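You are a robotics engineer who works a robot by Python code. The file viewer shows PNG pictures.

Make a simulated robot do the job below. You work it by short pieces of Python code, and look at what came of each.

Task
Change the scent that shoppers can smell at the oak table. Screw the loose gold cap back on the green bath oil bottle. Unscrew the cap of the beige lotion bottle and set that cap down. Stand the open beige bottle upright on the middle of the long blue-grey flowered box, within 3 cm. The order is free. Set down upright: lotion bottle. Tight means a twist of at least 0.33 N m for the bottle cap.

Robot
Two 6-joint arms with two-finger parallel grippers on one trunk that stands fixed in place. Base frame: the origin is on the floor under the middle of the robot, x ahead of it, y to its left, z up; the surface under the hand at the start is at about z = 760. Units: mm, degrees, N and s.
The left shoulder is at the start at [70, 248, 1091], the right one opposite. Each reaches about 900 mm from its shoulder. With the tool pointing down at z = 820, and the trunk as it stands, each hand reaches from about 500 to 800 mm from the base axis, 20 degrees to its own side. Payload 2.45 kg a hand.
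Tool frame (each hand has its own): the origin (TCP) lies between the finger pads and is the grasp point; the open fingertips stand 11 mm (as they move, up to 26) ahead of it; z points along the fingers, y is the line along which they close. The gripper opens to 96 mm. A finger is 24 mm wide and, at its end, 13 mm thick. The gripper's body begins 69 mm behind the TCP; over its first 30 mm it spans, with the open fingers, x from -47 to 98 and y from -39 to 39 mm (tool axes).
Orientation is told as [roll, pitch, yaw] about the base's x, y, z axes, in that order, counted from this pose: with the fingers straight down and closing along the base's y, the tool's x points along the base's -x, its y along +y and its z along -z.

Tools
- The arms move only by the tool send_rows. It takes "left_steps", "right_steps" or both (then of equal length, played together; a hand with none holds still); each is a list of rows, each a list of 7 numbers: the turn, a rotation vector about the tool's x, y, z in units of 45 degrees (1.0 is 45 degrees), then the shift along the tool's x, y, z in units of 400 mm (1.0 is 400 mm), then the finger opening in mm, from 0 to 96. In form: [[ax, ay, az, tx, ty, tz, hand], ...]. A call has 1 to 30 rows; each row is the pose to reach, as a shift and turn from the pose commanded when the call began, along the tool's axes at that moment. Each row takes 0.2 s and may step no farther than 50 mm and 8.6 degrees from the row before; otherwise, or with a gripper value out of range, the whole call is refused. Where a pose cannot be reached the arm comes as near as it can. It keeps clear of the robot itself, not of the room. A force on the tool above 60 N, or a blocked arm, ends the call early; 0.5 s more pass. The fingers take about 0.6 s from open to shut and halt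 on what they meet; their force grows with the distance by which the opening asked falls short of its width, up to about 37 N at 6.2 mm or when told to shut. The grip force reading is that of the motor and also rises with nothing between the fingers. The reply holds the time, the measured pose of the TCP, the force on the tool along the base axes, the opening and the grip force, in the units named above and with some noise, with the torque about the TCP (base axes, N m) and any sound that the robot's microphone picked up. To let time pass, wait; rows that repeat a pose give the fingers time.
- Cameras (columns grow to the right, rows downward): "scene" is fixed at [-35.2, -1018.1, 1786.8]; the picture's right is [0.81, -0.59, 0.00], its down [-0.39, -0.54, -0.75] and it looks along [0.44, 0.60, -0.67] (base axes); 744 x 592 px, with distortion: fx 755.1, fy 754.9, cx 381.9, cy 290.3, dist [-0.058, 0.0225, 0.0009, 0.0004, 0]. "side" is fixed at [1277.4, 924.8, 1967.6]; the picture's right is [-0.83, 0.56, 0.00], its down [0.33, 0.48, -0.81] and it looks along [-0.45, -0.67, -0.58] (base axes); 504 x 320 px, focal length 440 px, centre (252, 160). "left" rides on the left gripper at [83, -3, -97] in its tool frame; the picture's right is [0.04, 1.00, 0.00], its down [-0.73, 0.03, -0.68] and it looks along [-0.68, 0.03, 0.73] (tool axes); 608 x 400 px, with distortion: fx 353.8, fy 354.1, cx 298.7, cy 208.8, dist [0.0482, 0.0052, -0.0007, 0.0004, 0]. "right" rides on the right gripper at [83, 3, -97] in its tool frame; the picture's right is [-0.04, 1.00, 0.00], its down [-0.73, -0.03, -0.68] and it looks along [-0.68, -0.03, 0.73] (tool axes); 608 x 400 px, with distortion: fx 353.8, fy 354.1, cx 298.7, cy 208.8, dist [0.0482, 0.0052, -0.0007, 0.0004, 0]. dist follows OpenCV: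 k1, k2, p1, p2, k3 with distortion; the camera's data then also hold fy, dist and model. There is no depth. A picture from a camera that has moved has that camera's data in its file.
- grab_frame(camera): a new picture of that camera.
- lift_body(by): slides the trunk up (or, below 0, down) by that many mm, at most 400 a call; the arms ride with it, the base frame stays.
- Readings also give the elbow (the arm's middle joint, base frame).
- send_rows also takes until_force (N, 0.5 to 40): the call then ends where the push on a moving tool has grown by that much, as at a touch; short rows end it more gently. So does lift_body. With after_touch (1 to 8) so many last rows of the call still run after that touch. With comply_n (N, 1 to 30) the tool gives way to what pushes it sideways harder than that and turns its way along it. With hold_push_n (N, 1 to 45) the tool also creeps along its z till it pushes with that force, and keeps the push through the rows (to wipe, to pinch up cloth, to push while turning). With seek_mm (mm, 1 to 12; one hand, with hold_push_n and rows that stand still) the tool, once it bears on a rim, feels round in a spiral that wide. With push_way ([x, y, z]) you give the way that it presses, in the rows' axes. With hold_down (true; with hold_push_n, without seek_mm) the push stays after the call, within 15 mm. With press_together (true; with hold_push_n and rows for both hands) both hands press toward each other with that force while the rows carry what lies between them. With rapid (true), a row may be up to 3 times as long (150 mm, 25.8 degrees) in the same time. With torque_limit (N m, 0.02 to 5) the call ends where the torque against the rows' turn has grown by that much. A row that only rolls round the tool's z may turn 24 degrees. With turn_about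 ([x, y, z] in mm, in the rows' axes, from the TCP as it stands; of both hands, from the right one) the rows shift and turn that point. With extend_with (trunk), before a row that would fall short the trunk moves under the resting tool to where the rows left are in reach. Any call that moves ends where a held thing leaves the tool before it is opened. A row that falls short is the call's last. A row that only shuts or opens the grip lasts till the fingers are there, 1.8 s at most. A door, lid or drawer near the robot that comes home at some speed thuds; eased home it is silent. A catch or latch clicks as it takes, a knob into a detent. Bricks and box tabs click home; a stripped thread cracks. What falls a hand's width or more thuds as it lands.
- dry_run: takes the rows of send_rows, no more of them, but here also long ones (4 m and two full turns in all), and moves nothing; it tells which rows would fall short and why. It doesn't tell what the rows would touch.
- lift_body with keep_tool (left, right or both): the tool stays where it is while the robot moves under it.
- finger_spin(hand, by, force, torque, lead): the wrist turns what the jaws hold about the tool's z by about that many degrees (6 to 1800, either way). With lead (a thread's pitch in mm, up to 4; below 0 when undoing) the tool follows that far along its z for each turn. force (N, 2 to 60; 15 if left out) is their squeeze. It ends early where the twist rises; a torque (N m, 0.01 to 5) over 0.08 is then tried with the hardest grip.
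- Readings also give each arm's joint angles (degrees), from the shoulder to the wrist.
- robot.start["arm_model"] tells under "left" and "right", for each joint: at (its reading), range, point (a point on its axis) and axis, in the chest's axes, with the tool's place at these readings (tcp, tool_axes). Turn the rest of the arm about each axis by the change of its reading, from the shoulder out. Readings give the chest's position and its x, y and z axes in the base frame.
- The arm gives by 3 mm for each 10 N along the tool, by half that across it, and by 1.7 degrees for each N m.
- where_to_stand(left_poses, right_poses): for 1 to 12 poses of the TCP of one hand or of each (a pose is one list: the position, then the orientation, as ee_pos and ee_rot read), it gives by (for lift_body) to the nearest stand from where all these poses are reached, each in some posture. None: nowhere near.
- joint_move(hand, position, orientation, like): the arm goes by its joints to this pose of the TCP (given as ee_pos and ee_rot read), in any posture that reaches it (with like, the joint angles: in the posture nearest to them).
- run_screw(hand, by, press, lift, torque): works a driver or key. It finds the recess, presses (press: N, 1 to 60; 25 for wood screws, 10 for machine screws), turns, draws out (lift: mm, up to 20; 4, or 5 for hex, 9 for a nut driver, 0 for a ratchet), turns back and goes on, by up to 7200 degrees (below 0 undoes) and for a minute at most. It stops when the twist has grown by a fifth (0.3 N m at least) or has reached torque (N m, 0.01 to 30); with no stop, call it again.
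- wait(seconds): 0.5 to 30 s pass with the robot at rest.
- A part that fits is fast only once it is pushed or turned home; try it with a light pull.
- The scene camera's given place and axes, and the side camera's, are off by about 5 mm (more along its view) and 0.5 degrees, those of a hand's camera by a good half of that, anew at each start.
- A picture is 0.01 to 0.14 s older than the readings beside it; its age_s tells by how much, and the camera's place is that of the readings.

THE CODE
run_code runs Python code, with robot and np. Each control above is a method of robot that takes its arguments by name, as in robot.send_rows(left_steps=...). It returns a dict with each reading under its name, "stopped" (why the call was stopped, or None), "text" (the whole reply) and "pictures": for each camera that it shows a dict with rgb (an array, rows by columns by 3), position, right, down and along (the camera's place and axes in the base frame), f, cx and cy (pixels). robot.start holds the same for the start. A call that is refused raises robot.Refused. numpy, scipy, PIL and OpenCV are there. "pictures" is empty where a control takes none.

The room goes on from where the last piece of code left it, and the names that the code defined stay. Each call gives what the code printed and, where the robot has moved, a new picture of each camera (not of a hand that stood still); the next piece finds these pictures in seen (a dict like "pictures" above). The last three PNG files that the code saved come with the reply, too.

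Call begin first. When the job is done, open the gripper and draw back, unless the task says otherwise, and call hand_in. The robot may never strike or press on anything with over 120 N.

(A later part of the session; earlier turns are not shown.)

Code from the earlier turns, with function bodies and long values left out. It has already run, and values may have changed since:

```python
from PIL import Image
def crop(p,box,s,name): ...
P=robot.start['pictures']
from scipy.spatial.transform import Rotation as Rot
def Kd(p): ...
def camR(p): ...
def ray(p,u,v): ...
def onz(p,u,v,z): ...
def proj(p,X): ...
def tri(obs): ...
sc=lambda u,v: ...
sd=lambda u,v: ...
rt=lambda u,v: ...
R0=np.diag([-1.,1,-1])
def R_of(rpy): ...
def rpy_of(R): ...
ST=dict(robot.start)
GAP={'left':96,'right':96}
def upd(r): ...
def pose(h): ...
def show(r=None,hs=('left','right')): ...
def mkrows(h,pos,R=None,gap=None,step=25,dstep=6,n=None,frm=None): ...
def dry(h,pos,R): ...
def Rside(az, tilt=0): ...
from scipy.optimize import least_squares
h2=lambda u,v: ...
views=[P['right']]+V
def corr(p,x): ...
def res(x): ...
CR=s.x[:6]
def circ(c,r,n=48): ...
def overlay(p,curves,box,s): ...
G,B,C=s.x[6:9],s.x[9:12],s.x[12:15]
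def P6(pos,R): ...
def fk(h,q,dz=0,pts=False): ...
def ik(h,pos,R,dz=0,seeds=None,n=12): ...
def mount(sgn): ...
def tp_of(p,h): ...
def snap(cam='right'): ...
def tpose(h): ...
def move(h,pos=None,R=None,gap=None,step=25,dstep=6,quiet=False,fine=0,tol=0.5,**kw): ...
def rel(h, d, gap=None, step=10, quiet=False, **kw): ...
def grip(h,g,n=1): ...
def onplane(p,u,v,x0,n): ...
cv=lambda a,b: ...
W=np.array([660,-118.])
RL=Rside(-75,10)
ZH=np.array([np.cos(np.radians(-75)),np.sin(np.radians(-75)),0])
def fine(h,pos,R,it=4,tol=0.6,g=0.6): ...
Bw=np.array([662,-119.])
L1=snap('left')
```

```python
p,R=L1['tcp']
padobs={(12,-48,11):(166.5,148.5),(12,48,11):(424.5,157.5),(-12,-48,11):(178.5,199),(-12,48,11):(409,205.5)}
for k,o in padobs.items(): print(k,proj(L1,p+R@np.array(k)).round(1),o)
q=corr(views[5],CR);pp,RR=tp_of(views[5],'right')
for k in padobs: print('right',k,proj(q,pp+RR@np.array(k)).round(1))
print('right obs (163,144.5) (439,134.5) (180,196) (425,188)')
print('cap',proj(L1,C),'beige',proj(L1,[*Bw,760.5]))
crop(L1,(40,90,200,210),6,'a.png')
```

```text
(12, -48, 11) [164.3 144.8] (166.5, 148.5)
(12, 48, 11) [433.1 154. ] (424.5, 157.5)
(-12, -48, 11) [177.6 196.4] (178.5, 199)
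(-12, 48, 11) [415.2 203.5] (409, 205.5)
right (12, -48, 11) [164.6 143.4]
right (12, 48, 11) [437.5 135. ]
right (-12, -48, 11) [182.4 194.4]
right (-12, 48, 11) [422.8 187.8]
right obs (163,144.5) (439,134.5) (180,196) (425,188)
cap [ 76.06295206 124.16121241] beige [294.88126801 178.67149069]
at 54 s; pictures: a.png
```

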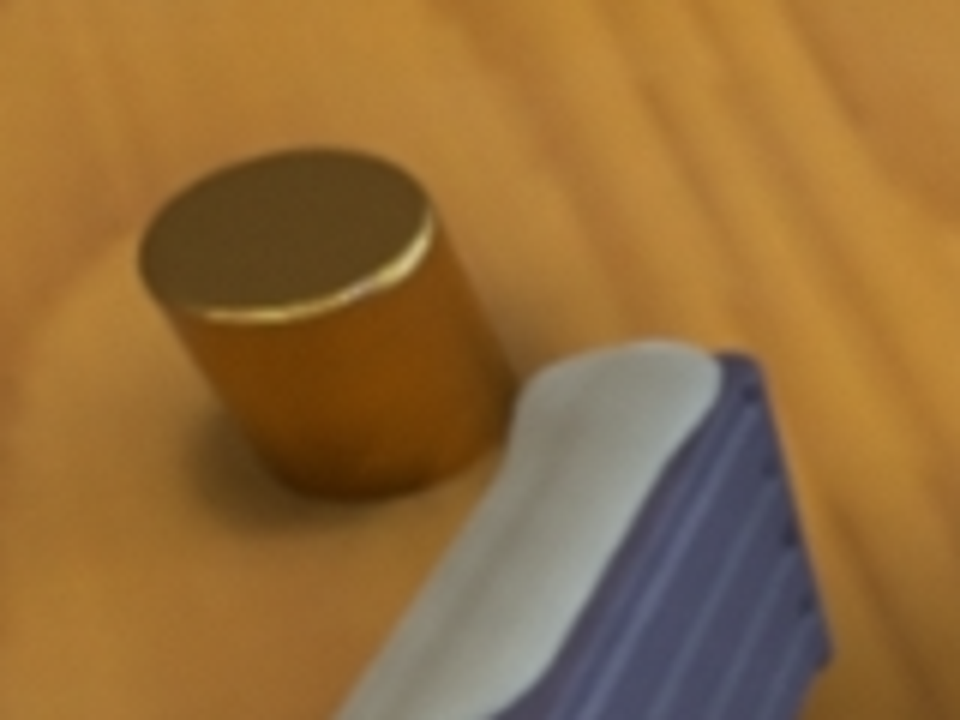

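```python
def resL(x):
    q=corr(L1,x); r=[]
    for k,o in padobs.items(): r+=list((proj(q,p+R@(np.array(k)*[1,1.012,1]))-o)/1.0)
    r+=list((proj(q,C)-[87.6,129])/2.5)
    r+=[(proj(q,[*Bw,818])[0]-307)/2]
    return np.r_[r,x[:3]/3,x[3:]/0.4]
s=least_squares(resL,np.zeros(6)); CL=s.x; print(CL.round(2),resL(CL).round(1))
YL=RL[:,1]
move('left',np.r_[Bw,816]+2*YL,RL,step=10); fine('left',np.r_[Bw,816]+2*YL,RL,it=3)
grip('left',64)
L2=snap('left'); p2,R2=L2['tcp']
Image.fromarray(overlay(corr(L2,CL),[circ(p2,23.5),[p2+R2@np.array([x,y,z]) for x in (12,-12) for y in (-32,32) for z in np.arange(20,-20,-3)]],(150,0,450,300),4)).save('a.png')
```

```text
[ 2.19  0.13 -6.37  0.26 -0.44 -0.16] [ 0.3  0.5  1.   0.7  0.8 -1.2  0.5 -0.1 -1.5 -0.3 -4.7  0.7  0.  -2.1
  0.6 -1.1 -0.4]
left [661.2, -119.4, 817.2] [0.4, 80.0, 105.4] F [-0.1, 0.3, 0.6] M [0.01, -0.02, 0.01] gap 95.9 gf 0.0 J [97.8, -18.8, 0.0, 67.0, 115.7, -66.8, 28.6] elb [427.1, 128.5, 1106.5]
   cam-TCP [ 660.8 -118.9  817.3] [ -0.   79.9 104.8]
left fine [ 659.7 -119.4  815.8] [  0.2  80.  105.1] F [0.4, -0.3, 0.7]
left [661.0, -116.6, 813.8] [0.8, 79.9, 106.3] F [-0.8, -0.7, -0.6] M [-0.02, 0.01, 0.01] gap 64.2 gf 0.6 J [97.9, -19.0, 0.0, 67.6, 116.6, -66.7, 28.0] elb [425.4, 124.5, 1109.5]
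at 57 s; pictures: scene, left, side, a.png
```

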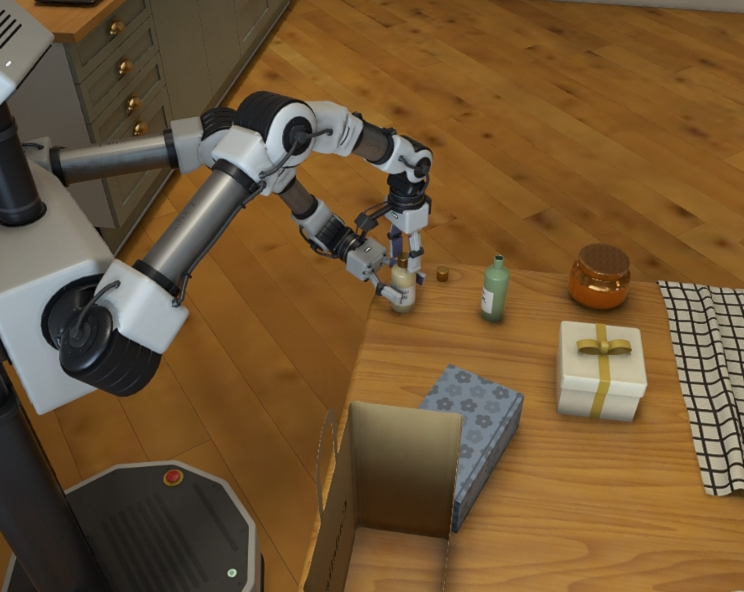

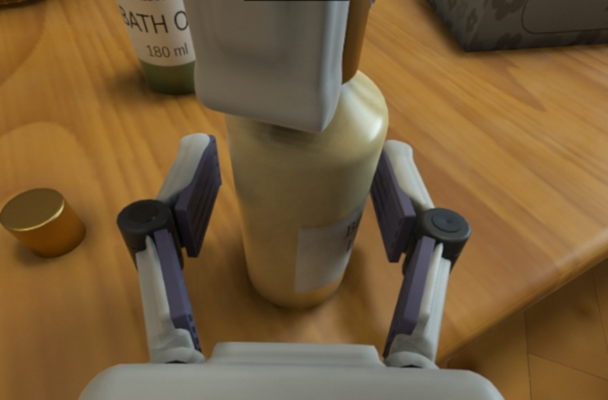

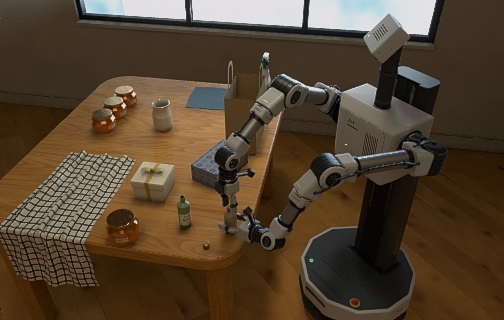

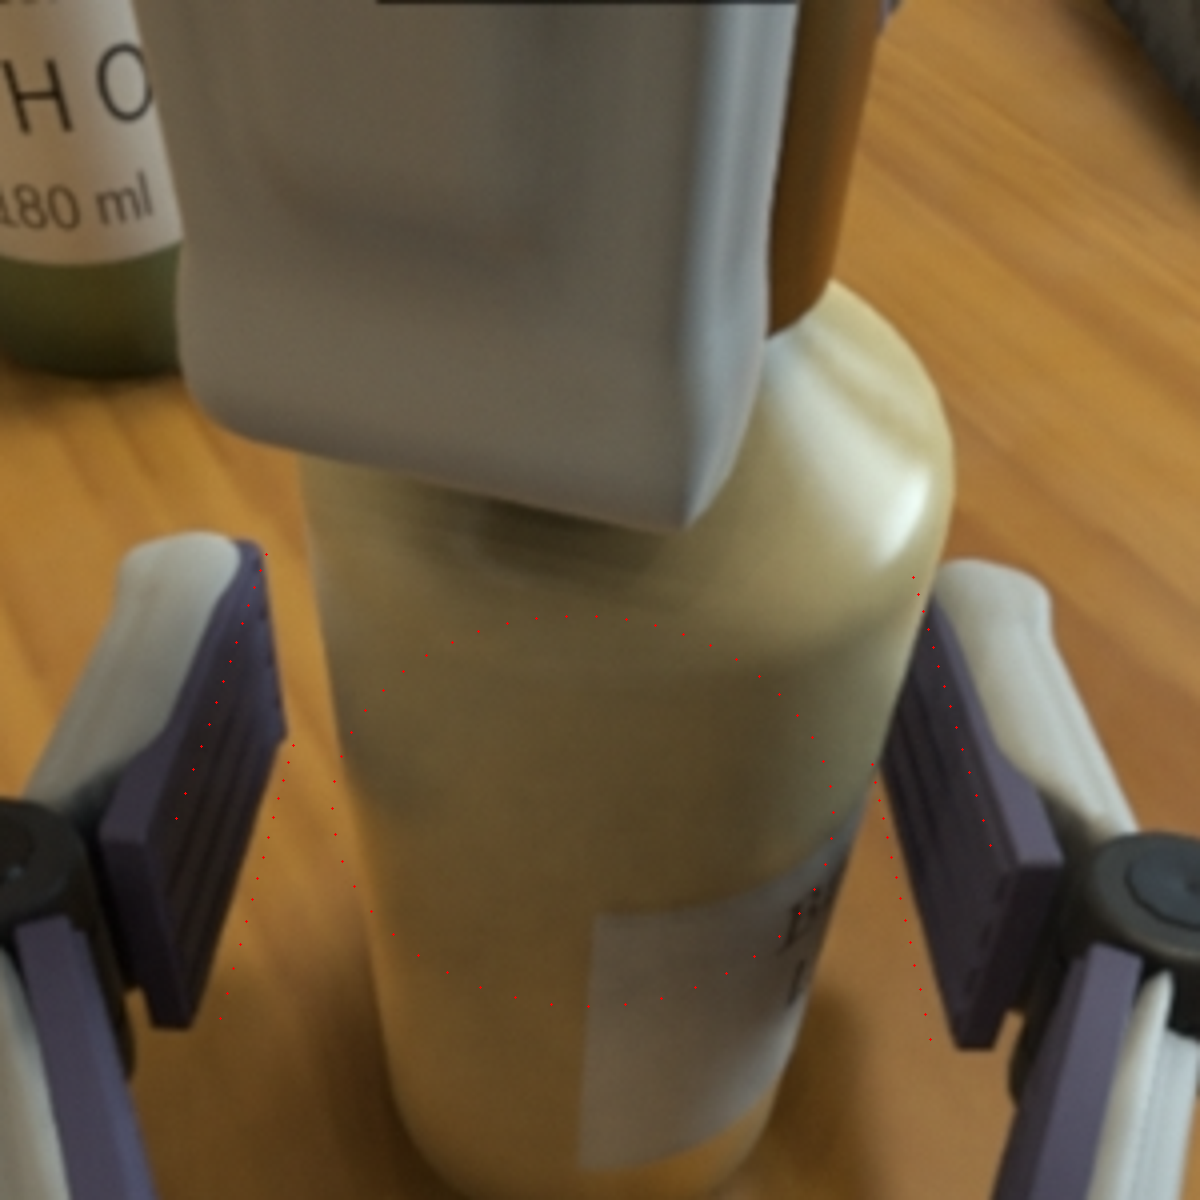

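```python
rel('left',2.2*YL)
grip('left',53); grip('left',0,2)
print(tpose('left')[0])
S=snap(); q=corr(S,CR); p,R=S['tcp']; print(p,rpy_of(R))
top=np.r_[p[:2],888.2]
u,v=proj(q,top).round().astype(int)
Image.fromarray(overlay(q,[circ(top,12.6)],(u-80,v-90,u+80,v+70),6)).save('a.png')
```

```text
left [658.1, -118.8, 815.3] [0.8, 79.9, 106.3] F [-0.2, 0.0, -0.1] M [0.01, 0.01, -0.02] gap 64.2 gf 0.2 J [98.0, -19.0, 0.0, 68.0, 116.8, -66.9, 27.7] elb [425.4, 124.5, 1109.5]
   cam-TCP [ 657.7 -118.5  815.1] [  0.9  79.9 106.4]
left [658.4, -117.4, 814.6] [1.1, 79.7, 106.5] F [0.4, -0.1, -0.5] M [0.02, -0.03, -0.03] gap 52.8 gf 0.6 J [98.1, -19.1, 0.0, 68.1, 116.9, -66.8, 27.8] elb [428.6, 123.5, 1112.6]
left [658.3, -117.3, 814.6] [0.3, 80.0, 105.8] F [0.6, 0.3, 1.0] M [-0.01, -0.04, 0.03] gap 45.7 gf 37.0 J [98.1, -19.1, 0.0, 68.2, 117.1, -67.0, 27.5] elb [428.6, 123.5, 1112.6]
[ 657.36020437 -118.64469881  814.68152925]
[ 660.20291566 -119.29144753  897.58838795] [ 0.21390707  0.41618552 -0.43341516]
at 59 s; pictures: scene, left, side, a.png
```

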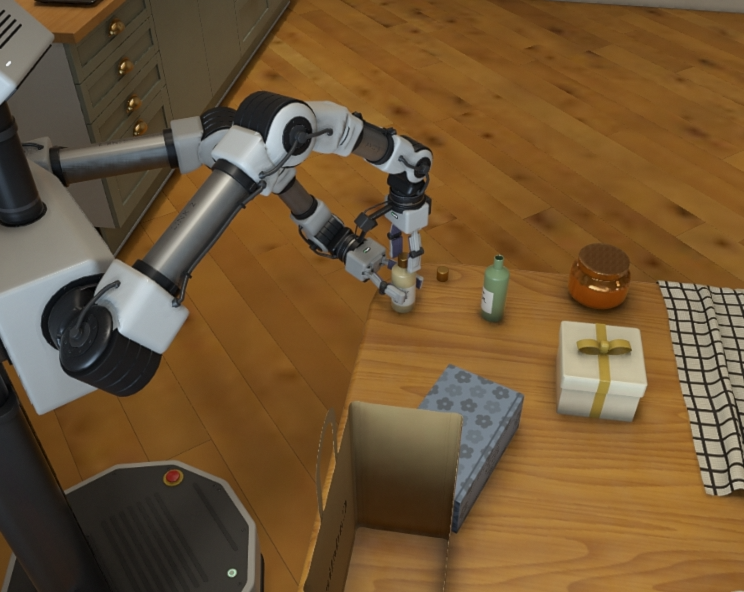

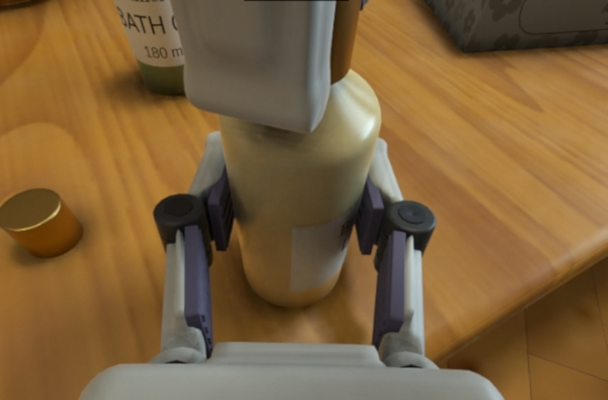

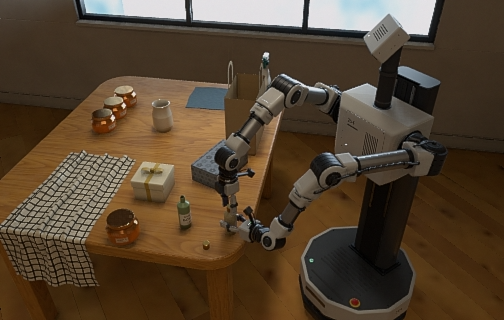

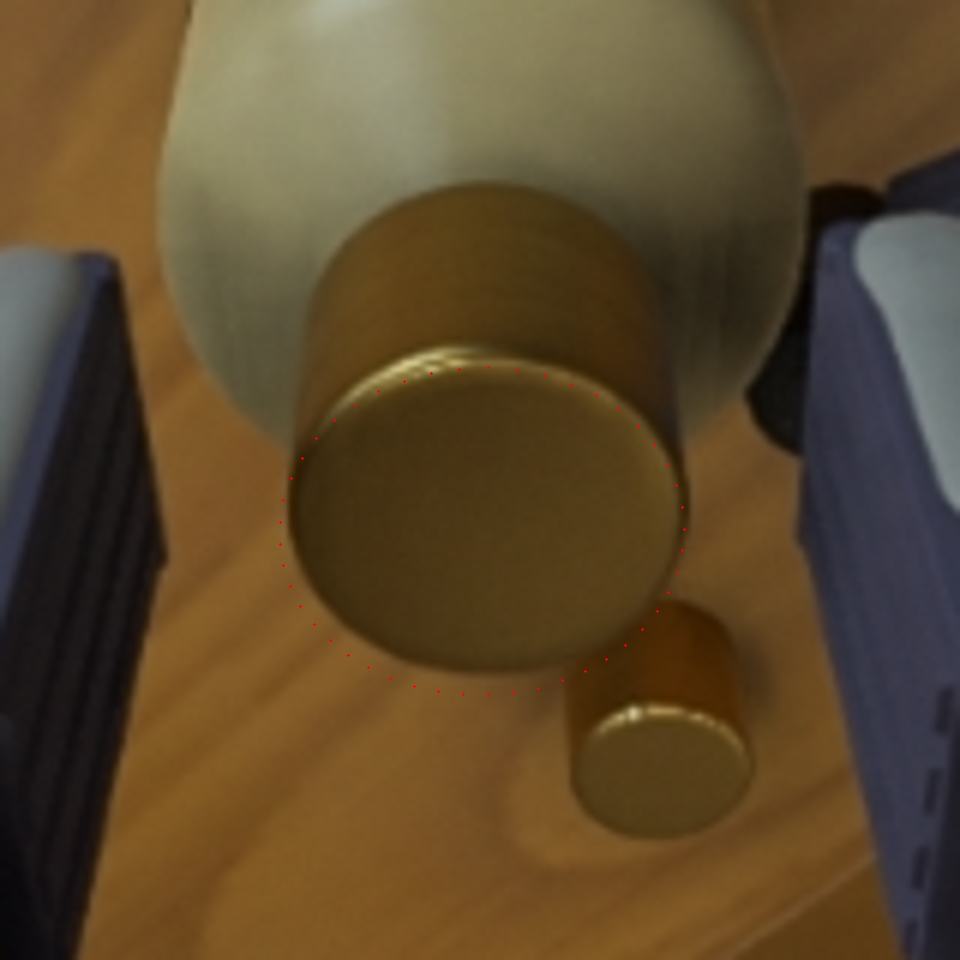

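```python
rel('right',[-1,0.4,0])
r=upd(robot.finger_spin(hand='right',by=-540,force=35,torque=1.2,lead=-3))
print(r['text'])
```

```text
right [657.2, -120.2, 896.4] [0.2, 0.5, -0.5] F [-0.2, 0.7, 0.2] M [0.01, 0.04, 0.01] gap 44.2 gf 0.0 J [123.9, -14.5, 0.0, 70.3, 10.3, -53.3, 6.4] elb [392.2, -153.6, 1265.5]
   cam-TCP [ 659.6 -118.9  896.7] [ 0.2  0.3 -0.5]
time_s: 79.6
left_ee_pos: [658.1, -117.4, 814.7]
left_ee_rot: [0.6, 80.1, 106.0]
left_ft_force: [-0.7, -0.7, 0.8]
left_moment: [-0.09, 0.01, 0.03]
left_finger_gap: 45.7
left_gripper_force: 36.7
left_joint angles: [98.0, -19.1, 0.0, 68.1, 117.1, -67.1, 27.6]
left_elbow: [428.6, 123.5, 1112.6]
right_ee_pos: [657.6, -120.0, 904.6]
right_ee_rot: [-0.3, -0.4, 159.8]
right_ft_force: [-0.4, 0.5, 0.9]
right_moment: [-0.02, 0.01, -0.01]
right_finger_gap: 25.4
right_gripper_force: 37.5
right_joint angles: [124.9, -14.4, 0.0, 70.4, 10.6, -54.0, -154.3]
right_elbow: [385.9, -155.5, 1273.5]
trunk travel left (down, up): [-575.0, 265.0]
chest position: [5.3, -0.1, 1090.6]
chest axes: [[1.0, 0.0, -0.0048], [0.0, 1.0, 0.0003], [0.0048, -0.0003, 1.0]]
fingers rolled: -340.0
strokes: 3
stopped: it has come off its thread and is still held
at 80 s; pictures: scene, right, side
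```

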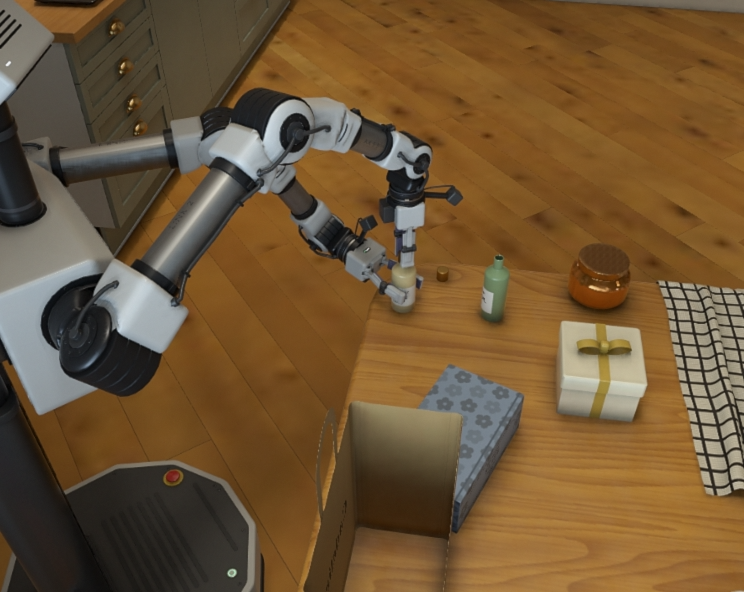

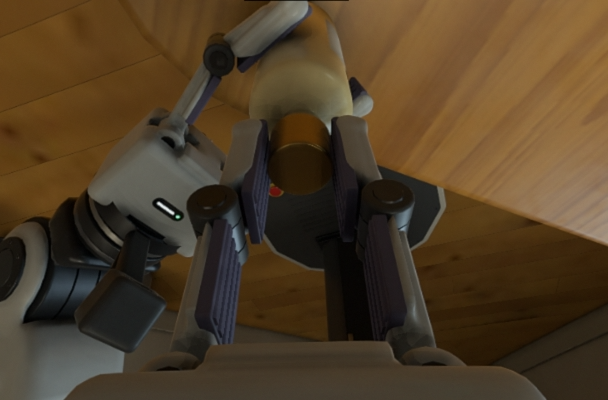

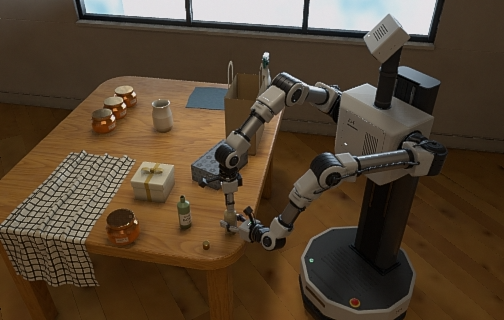

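```python
GAP['right']=0
r=rel('right',[0,0,40],step=4,until_force=5)
S=snap('left'); crop(S,(150,0,450,250),4,'a.png')
```

```text
right [657.9, -119.6, 945.6] [-0.3, -0.4, 159.8] F [0.3, 0.4, -0.5] M [-0.03, -0.04, 0.01] gap 25.4 gf 36.7 J [128.4, -14.4, 0.0, 69.5, 10.9, -58.3, -154.3] elb [375.1, -155.7, 1294.2]
   cam-TCP [ 658.6 -119.2  946. ] [ -0.3  -0.3 159.9]
at 82 s; pictures: scene, right, side, a.png
```

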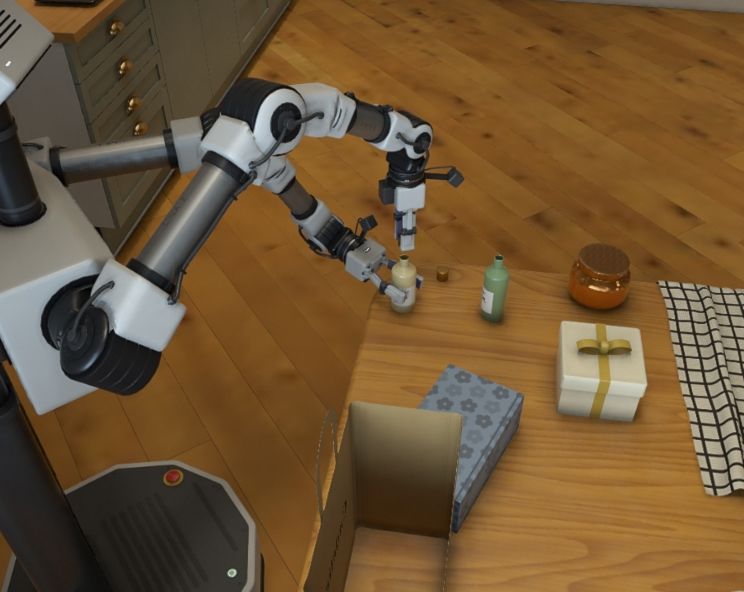

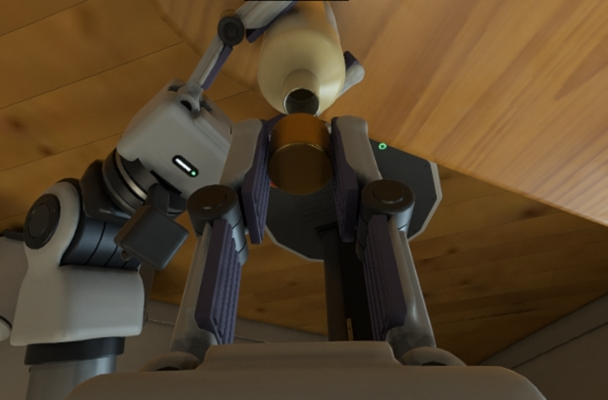

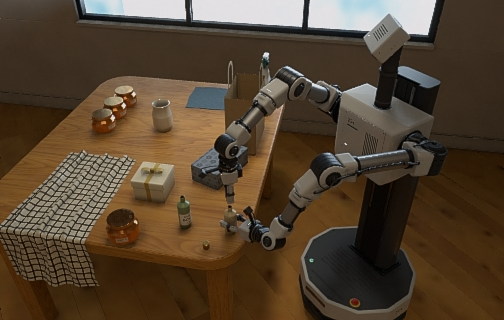

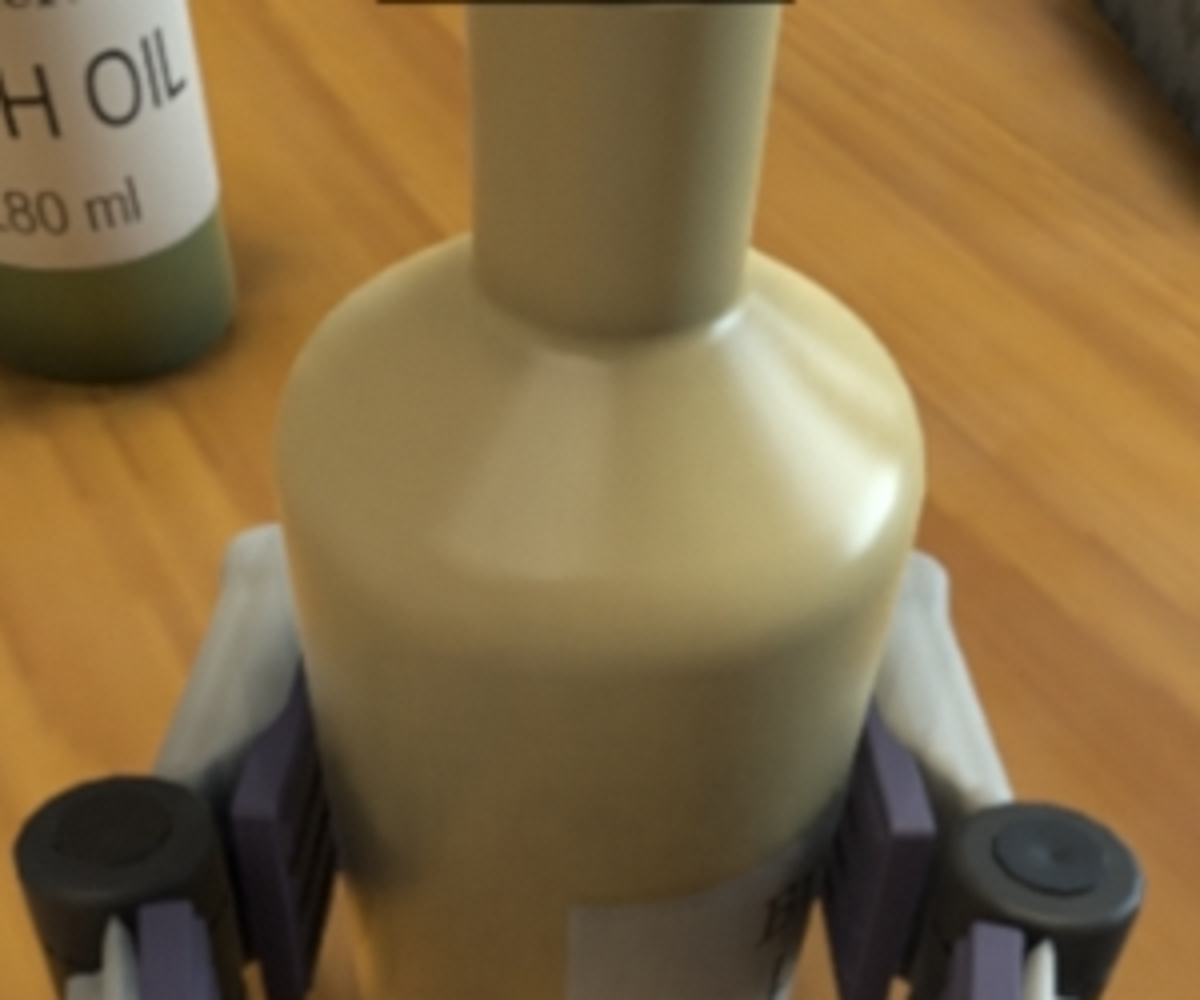

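```python
move('right',[640,-170,975],R_of([0,0,80]),dstep=8)
move('right',[580,-255,940],R0,dstep=8)
move('right',[580,-255,805],R0,step=20); fine('right',[580,-255,800],R0,it=2,g=0.8)
r=rel('right',[0,0,-16],step=2,until_force=2)
```

```text
right [638.5, -172.0, 975.7] [0.1, 0.0, 80.3] F [-0.6, 0.1, 0.1] M [0.01, 0.01, -0.02] gap 25.4 gf 37.0 J [134.3, -9.3, 0.0, 77.2, 7.8, -56.9, -77.8] elb [355.8, -189.8, 1329.2]
   cam-TCP [ 639.9 -170.3  974. ] [ 0.2 -0.1 80.3]
right [579.5, -254.7, 938.2] [0.1, 0.1, -0.3] F [0.7, 0.0, -0.4] M [0.03, -0.01, -0.02] gap 25.4 gf 36.9 J [139.1, 1.1, 0.0, 96.1, -1.2, -42.8, 0.4] elb [340.9, -254.5, 1351.8]
   cam-TCP [ 579.9 -254.8  938.8] [ 0.1  0.  -0.2]
right [579.7, -256.5, 805.4] [-0.2, -0.2, -0.2] F [0.2, 0.4, -0.1] M [0.02, 0.01, 0.01] gap 25.4 gf 36.4 J [123.7, 1.0, 0.0, 95.5, -1.6, -27.7, 0.7] elb [398.4, -253.0, 1272.7]
   cam-TCP [ 579.9 -256.2  806.4] [-0.1 -0.2 -0.2]
right fine [ 580.4 -254.6  800. ] [-0.1 -0.1 -0.1] F [-0.8, -0.3, -0.9]
STOPPED: stopped in row 8 (right hand): the force on the tool changed by as much as was asked; the commanded pose now lies on the row's line, as far along as the tool got
right [580.2, -257.2, 789.2] [-0.1, -0.1, 0.0] F [-0.4, 0.3, -0.6] M [-0.05, -0.02, 0.0] gap 25.4 gf 37.1 J [121.6, 1.2, 0.0, 94.5, -1.7, -26.8, 0.6] elb [407.0, -254.0, 1261.1]
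   cam-TCP [ 580.3 -256.   788.1] [-0.1  0.  -0.1]
at 92 s; pictures: scene, right, side
```

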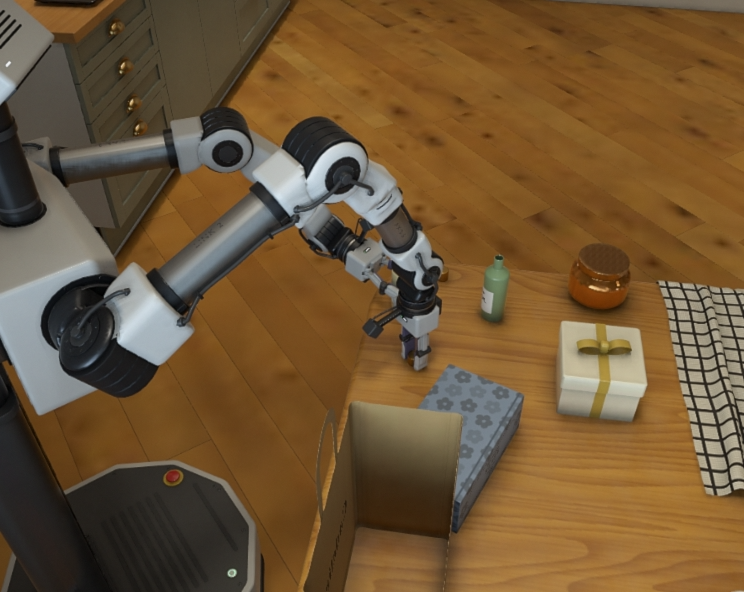

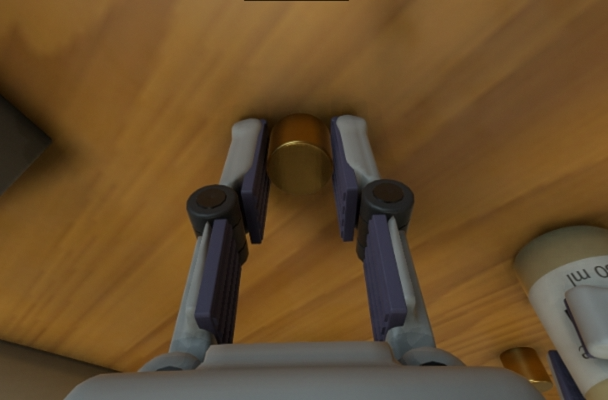

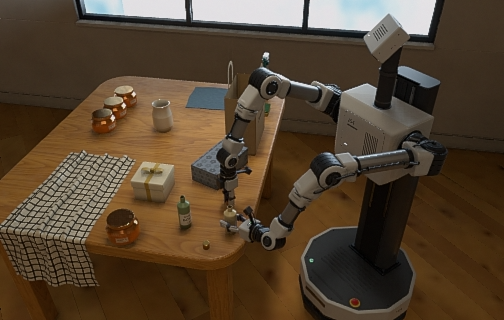

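```python
grip('right',42)
move('right',[580,-255,930],R0,step=15)
move('right',[560,-330,1080],R_of([0,0,-60]),gap=96,dstep=8)
move('right',[530,-400,1100],R_of([0,0,-110]),dstep=8)
BX1=snap(); crop(BX1,(0,0,608,400),2,'a.png')
```

```text
right [579.1, -258.0, 788.5] [0.0, 0.0, -0.1] F [0.5, -0.4, -0.4] M [0.01, 0.03, -0.04] gap 42.5 gf 0.0 J [121.6, 1.4, 0.0, 94.6, -1.7, -26.8, 0.5] elb [407.5, -256.8, 1262.6]
right [578.7, -256.2, 930.5] [0.0, 0.0, 0.4] F [-0.1, -0.1, -0.4] M [0.01, 0.01, 0.04] gap 42.5 gf 0.1 J [138.4, 1.1, 0.0, 96.5, -1.3, -41.6, -0.1] elb [344.5, -254.6, 1351.8]
   cam-TCP [ 580.3 -254.7  930.4] [ 0.  -0.1  0.4]
right [558.1, -329.2, 1080.6] [-0.1, 0.2, -60.1] F [-0.6, 0.3, -0.4] M [0.0, -0.01, 0.04] gap 96.1 gf 0.0 J [153.3, 11.4, 0.0, 90.5, -11.5, -62.8, 60.2] elb [263.9, -322.2, 1406.9]
   cam-TCP [ 559.1 -328.5 1082.2] [ -0.1   0.2 -60.1]
right [529.8, -402.8, 1099.2] [0.2, -0.2, -110.1] F [-0.6, 0.2, -0.4] M [0.02, -0.03, 0.0] gap 96.1 gf 0.0 J [158.5, 22.3, 0.0, 91.6, -22.9, -66.5, 110.9] elb [223.7, -392.6, 1403.7]
   cam-TCP [ 530.  -400.8 1097.7] [   0.3   -0.  -110.1]
at 100 s; pictures: scene, right, side, a.png
```

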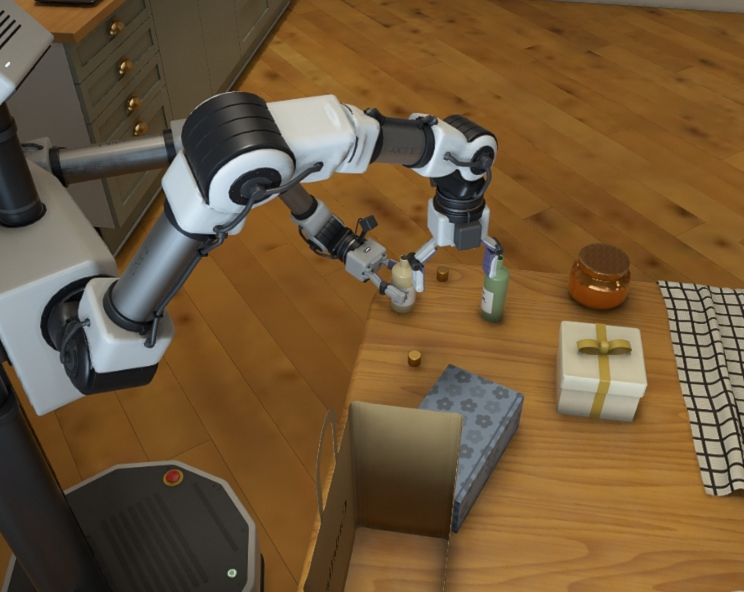

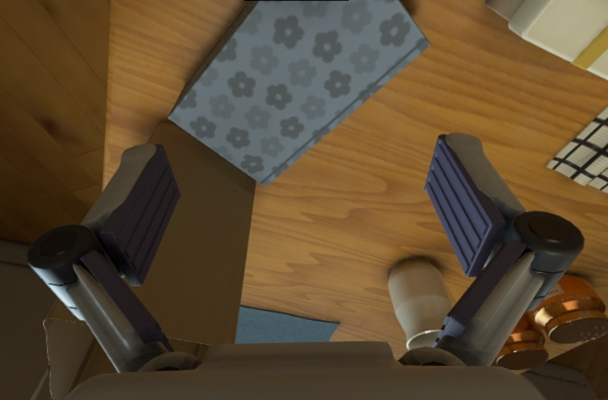

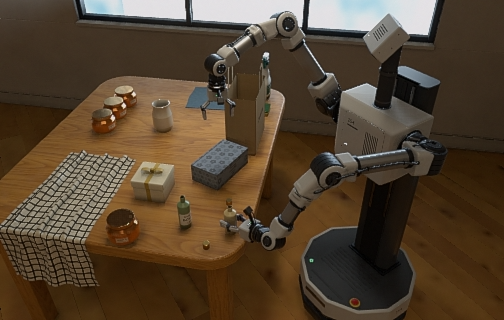

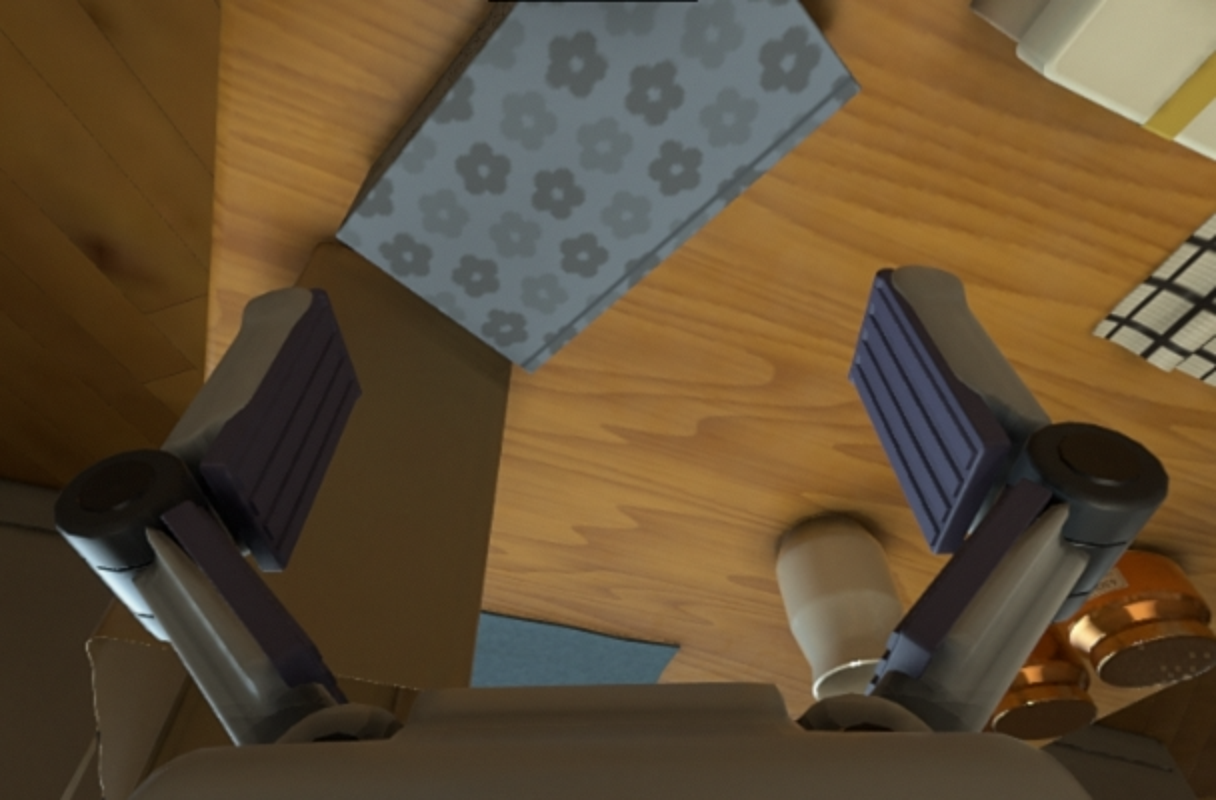

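```python
qb=corr(BX1,CR); q0=corr(views[0],CR); q1=corr(views[1],CR)
c2=tri([(qb,*h2(860,89)),(q0,253,114.5),(q1,*h2(80,137))]); print('corner2',c2)
zb=c2[0][2]
c1=onz(q0,*rt(217,157)[1:],zb); c3=onz(qb,*h2(529,372),zb); c4=onz(qb,*h2(336,236),zb)
print(c1.round(1),c3.round(1),c4.round(1))
print('mid',((c1+c3)/2).round(1),((c2[0]+c4)/2).round(1), np.linalg.norm(c1-c2[0]),np.linalg.norm(c3-c4),np.linalg.norm(c1-c4))
BOX=(c1+c2[0]+c3+c4)/4
print('bag top',tri([(qb,*h2(90,640)),(P['scene'],350,403)]), onz(qb,*h2(90,640),1055))
print('bag bottom',onz(qb,*h2(325,245),760.5))
for yaw in (0,-40,-70):
    print(yaw,ik('right',np.r_[BOX[:2],960],R_of([0,0,yaw]),0,seeds=[[140,25,90,-20,-50,-yaw]]))
qq=ik('right',np.r_[BOX[:2],960],R_of([0,0,-70]),0,seeds=[[140,25,90,-20,-50,70]])[0]
print(fk('right',qq,pts=True))
```

```text
corner2 (array([ 632.4, -482. ,  845. ]), [3.0, 0.8, 3.0])
[ 578.3 -357.7  845. ] [ 412.1 -580.   845. ] [ 357.4 -454.5  845. ]
mid [ 495.2 -468.8  845. ] [ 494.9 -468.2  845. ] 135.58734307549904 136.9128733536419 241.19242353127316
bag top (array([ 290.4, -492.4, 1048.2]), [6.7, 6.7]) [ 295.83331437 -481.68632507 1055.        ]
bag bottom [ 297.80171489 -488.62452529  760.5       ]
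0 [array([153.,  40.,   0., 102., -45., -54.,   9.])]
-40 [array([153.,  40.,   0., 102., -45., -54.,  49.])]
-70 [array([153.,  40.,   0., 102., -45., -54.,  79.])]
[array([  71., -177., 1091.]), array([  71., -249., 1091.]), array([ 110., -321., 1168.]), array([ 229., -491., 1334.]), array([ 325., -497., 1293.]), array([ 494., -468., 1169.]), array([ 494., -468., 1114.]), array([ 495., -468.,  962.])]
at 100 s; pictures: none, as the robot has not moved
```

```python
move('right',[600,-250,1040],R_of([0,0,-50]),gap=44,dstep=8)
move('right',[659,-119,960],R0,dstep=8)
move('right',[659,-119,925],R0,step=12); fine('right',[659,-119,920],R0,it=2)
S=snap(); q=corr(S,CR); M=np.array([659,-119,884.])
u,v=proj(q,M).round().astype(int)
Image.fromarray(overlay(q,[circ(M,9),circ(M-[0,0,18],9)],(u-80,v-90,u+80,v+70),6)).save('a.png')
```

```text
right [600.8, -250.9, 1041.8] [-0.5, 0.2, -49.9] F [-0.5, -0.3, 0.0] M [0.04, -0.01, -0.01] gap 44.1 gf 0.1 J [144.9, 0.1, 0.0, 84.9, -0.4, -60.1, 50.0] elb [312.1, -247.3, 1380.0]
   cam-TCP [ 601.7 -250.  1042.6] [ -0.4   0.2 -49.9]
right [655.6, -118.9, 959.5] [0.0, 0.0, -0.2] F [0.0, 0.5, -0.5] M [0.03, 0.0, -0.01] gap 44.1 gf 0.1 J [129.9, -14.5, 0.0, 69.6, 10.7, -59.6, 6.0] elb [371.3, -154.5, 1299.8]
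   cam-TCP [ 657.9 -119.8  960.1] [ 0.  -0.  -0.2]
right [659.4, -119.1, 924.1] [0.0, 0.1, -0.2] F [0.8, 0.0, -0.1] M [0.0, 0.05, 0.01] gap 44.1 gf 0.1 J [126.5, -14.8, 0.0, 69.8, 10.4, -56.0, 6.3] elb [381.9, -153.8, 1282.7]
   cam-TCP [ 659.8 -117.   924. ] [-0.1  0.1 -0.2]
right fine [ 659.  -119.7  921.4] [0.  0.2 0.2] F [-0.4, 0.9, -0.4]
at 106 s; pictures: scene, right, side, a.png
```

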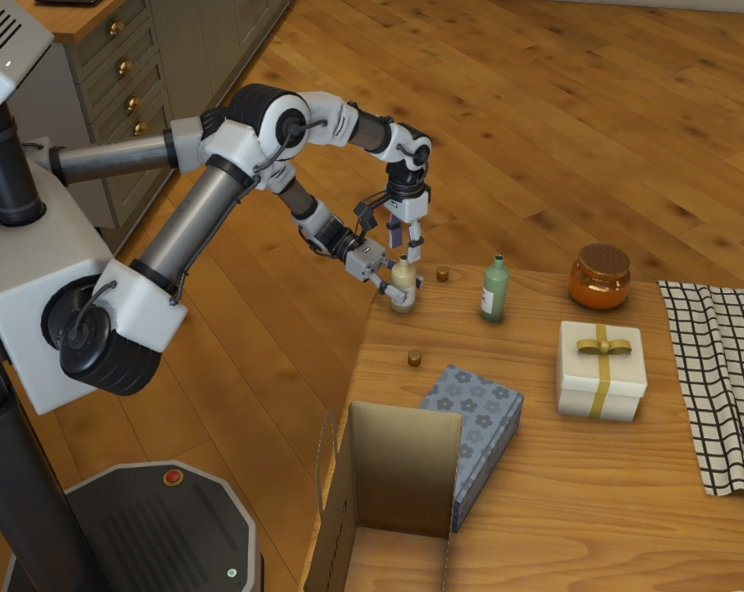

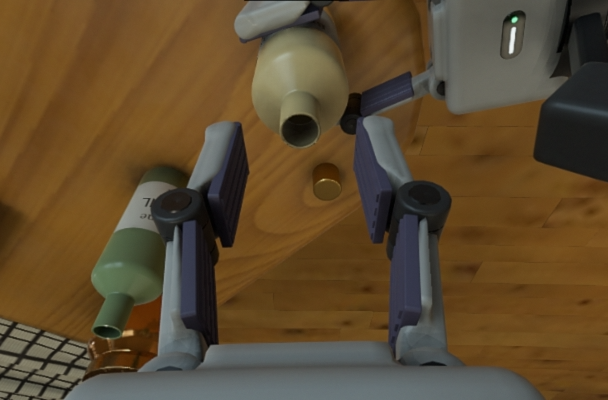

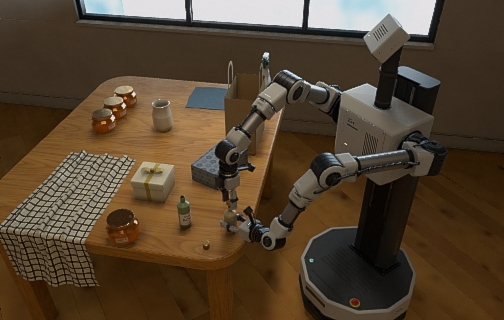

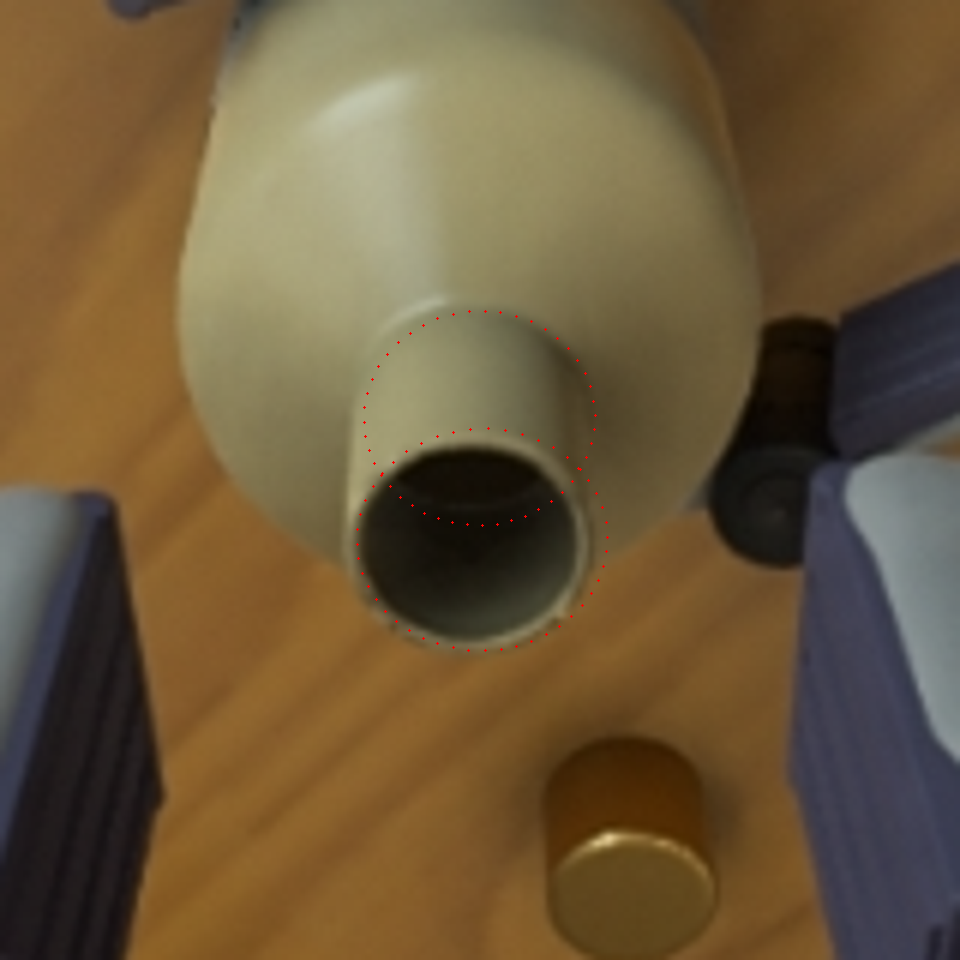

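```python
move('right',[659,-120,894],R0,step=8); fine('right',[659,-120,894],R0,it=3)
grip('right',25); grip('right',0,2)
grip('left',96,2)
move('left',np.r_[Bw,830]-130*ZH,RL,step=15)
show(None,('right',)); print(tpose('right')[0])
```

```text
right [659.6, -119.4, 891.5] [-0.2, -0.2, -0.2] F [-0.4, -0.6, 0.4] M [0.0, 0.01, 0.02] gap 44.1 gf 0.0 J [123.8, -14.8, 0.0, 70.8, 9.9, -52.1, 6.6] elb [388.1, -152.8, 1265.6]
   cam-TCP [ 659.1 -118.1  892.5] [-0.2 -0.2 -0.2]
right fine [ 658.  -117.8  893.7] [ 0.1 -0.4  0.2] F [-0.4, -0.4, -0.4]
right [659.2, -121.5, 894.6] [0.1, -0.4, 0.1] F [-0.7, -1.5, -0.1] M [0.03, -0.02, 0.0] gap 25.4 gf 0.0 J [124.3, -14.6, 0.0, 71.5, 10.4, -51.7, 5.5] elb [388.7, -152.3, 1270.2]
right [657.7, -121.1, 895.0] [0.2, -0.3, 0.2] F [-0.5, 0.7, 0.6] M [0.07, 0.04, 0.06] gap 17.5 gf 37.1 J [124.3, -14.6, 0.0, 71.2, 10.4, -52.0, 5.5] elb [388.7, -152.3, 1270.2]
left [658.3, -117.7, 814.5] [1.4, 80.0, 106.6] F [0.3, 0.4, 0.0] M [0.0, 0.02, 0.01] gap 96.0 gf 0.0 J [98.0, -19.1, 0.0, 68.0, 116.9, -66.9, 27.9] elb [421.5, 124.3, 1108.6]
left [627.1, 7.3, 830.8] [1.3, 80.0, 106.6] F [-0.1, -0.1, 0.0] M [0.02, -0.02, 0.0] gap 96.0 gf 0.1 J [104.5, -5.9, 0.0, 85.7, 107.3, -75.2, 18.6] elb [437.2, 209.0, 1153.5]
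   cam-TCP [626.8   7.4 830.8] [  0.6  80.  105.9]
right [657.7, -120.7, 894.9] [0.0, -0.3, 0.2] F [-0.2, 0.8, 0.1] M [-0.04, 0.02, 0.0] gap 17.5 gf 36.2 J [124.2, -14.6, 0.0, 71.2, 10.4, -52.0, 5.6] elb [388.7, -152.3, 1270.2]
[ 658.42840767 -120.03541084  893.82132877]
at 114 s; pictures: scene, right, left, side
```

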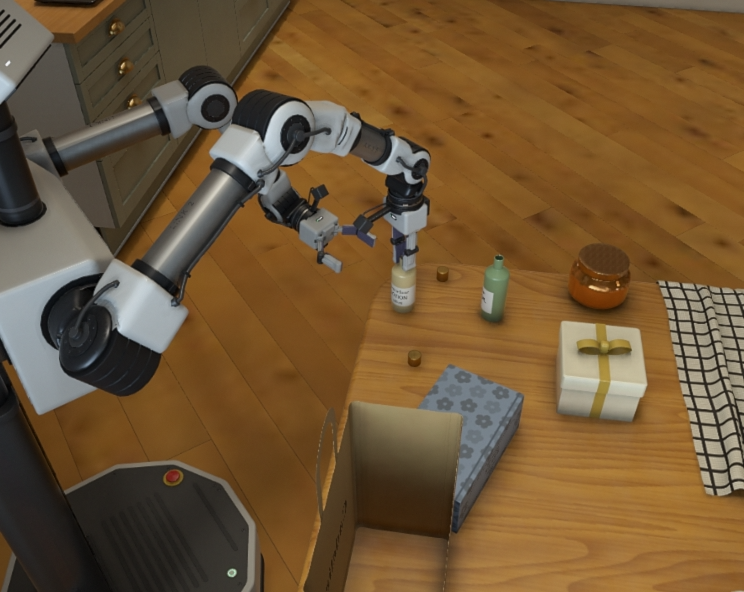

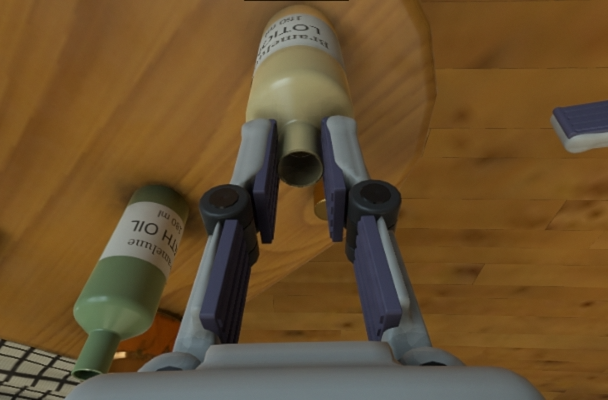

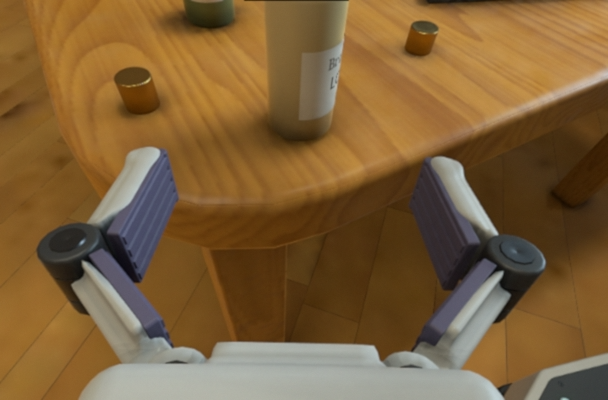

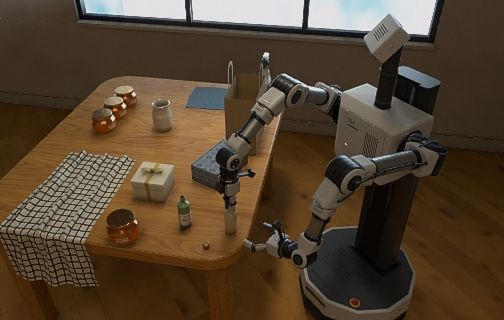

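```python
move('right',[658.5,-120,930],R0,step=9)
move('right',[640,-150,1020],R0,step=18)
RB=R_of([0,0,-40])
move('right',[495,-468.5,1020],RB,step=18,dstep=4)
move('right',[495,-468.5,995],RB,step=10); fine('right',[495,-468.5,993],RB,it=2)
```

```text
right [655.9, -119.3, 931.2] [-0.2, -0.1, 0.2] F [0.2, -0.6, -1.8] M [0.01, 0.02, 0.01] gap 17.5 gf 36.8 J [127.6, -14.8, 0.0, 70.5, 10.4, -56.4, 5.9] elb [376.9, -151.5, 1286.2]
   cam-TCP [ 658.3 -119.   932.6] [-0.3 -0.   0.2]
right [640.1, -152.6, 1019.0] [0.6, 0.2, -0.2] F [-0.1, 0.2, -1.6] M [-0.02, -0.01, 0.0] gap 17.5 gf 36.5 J [137.2, -11.0, 0.0, 73.7, 9.6, -63.2, 3.5] elb [345.5, -177.2, 1338.8]
   cam-TCP [ 639.7 -151.8 1017.7] [ 0.5  0.2 -0.3]
right [495.6, -467.5, 1022.5] [0.1, 0.0, -40.1] F [0.2, -0.6, -1.8] M [0.0, -0.01, 0.03] gap 17.5 gf 37.1 J [159.2, 37.8, 0.0, 99.4, -40.6, -61.6, 46.6] elb [202.9, -477.2, 1358.3]
   cam-TCP [ 495.8 -468.1 1022.3] [  0.1  -0.  -40.1]
right [492.0, -470.1, 993.6] [0.1, 0.0, -40.1] F [-0.2, 0.4, -0.7] M [-0.02, -0.03, -0.02] gap 17.5 gf 37.4 J [157.3, 39.7, 0.0, 101.5, -43.7, -58.4, 48.7] elb [209.1, -489.8, 1346.4]
   cam-TCP [ 493.4 -468.7  992.3] [  0.1   0.  -40.2]
right fine [ 495.4 -469.   994.6] [ -0.   -0.1 -40. ] F [-0.3, 0.1, -2.0]
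at 124 s; pictures: scene, right, side
```

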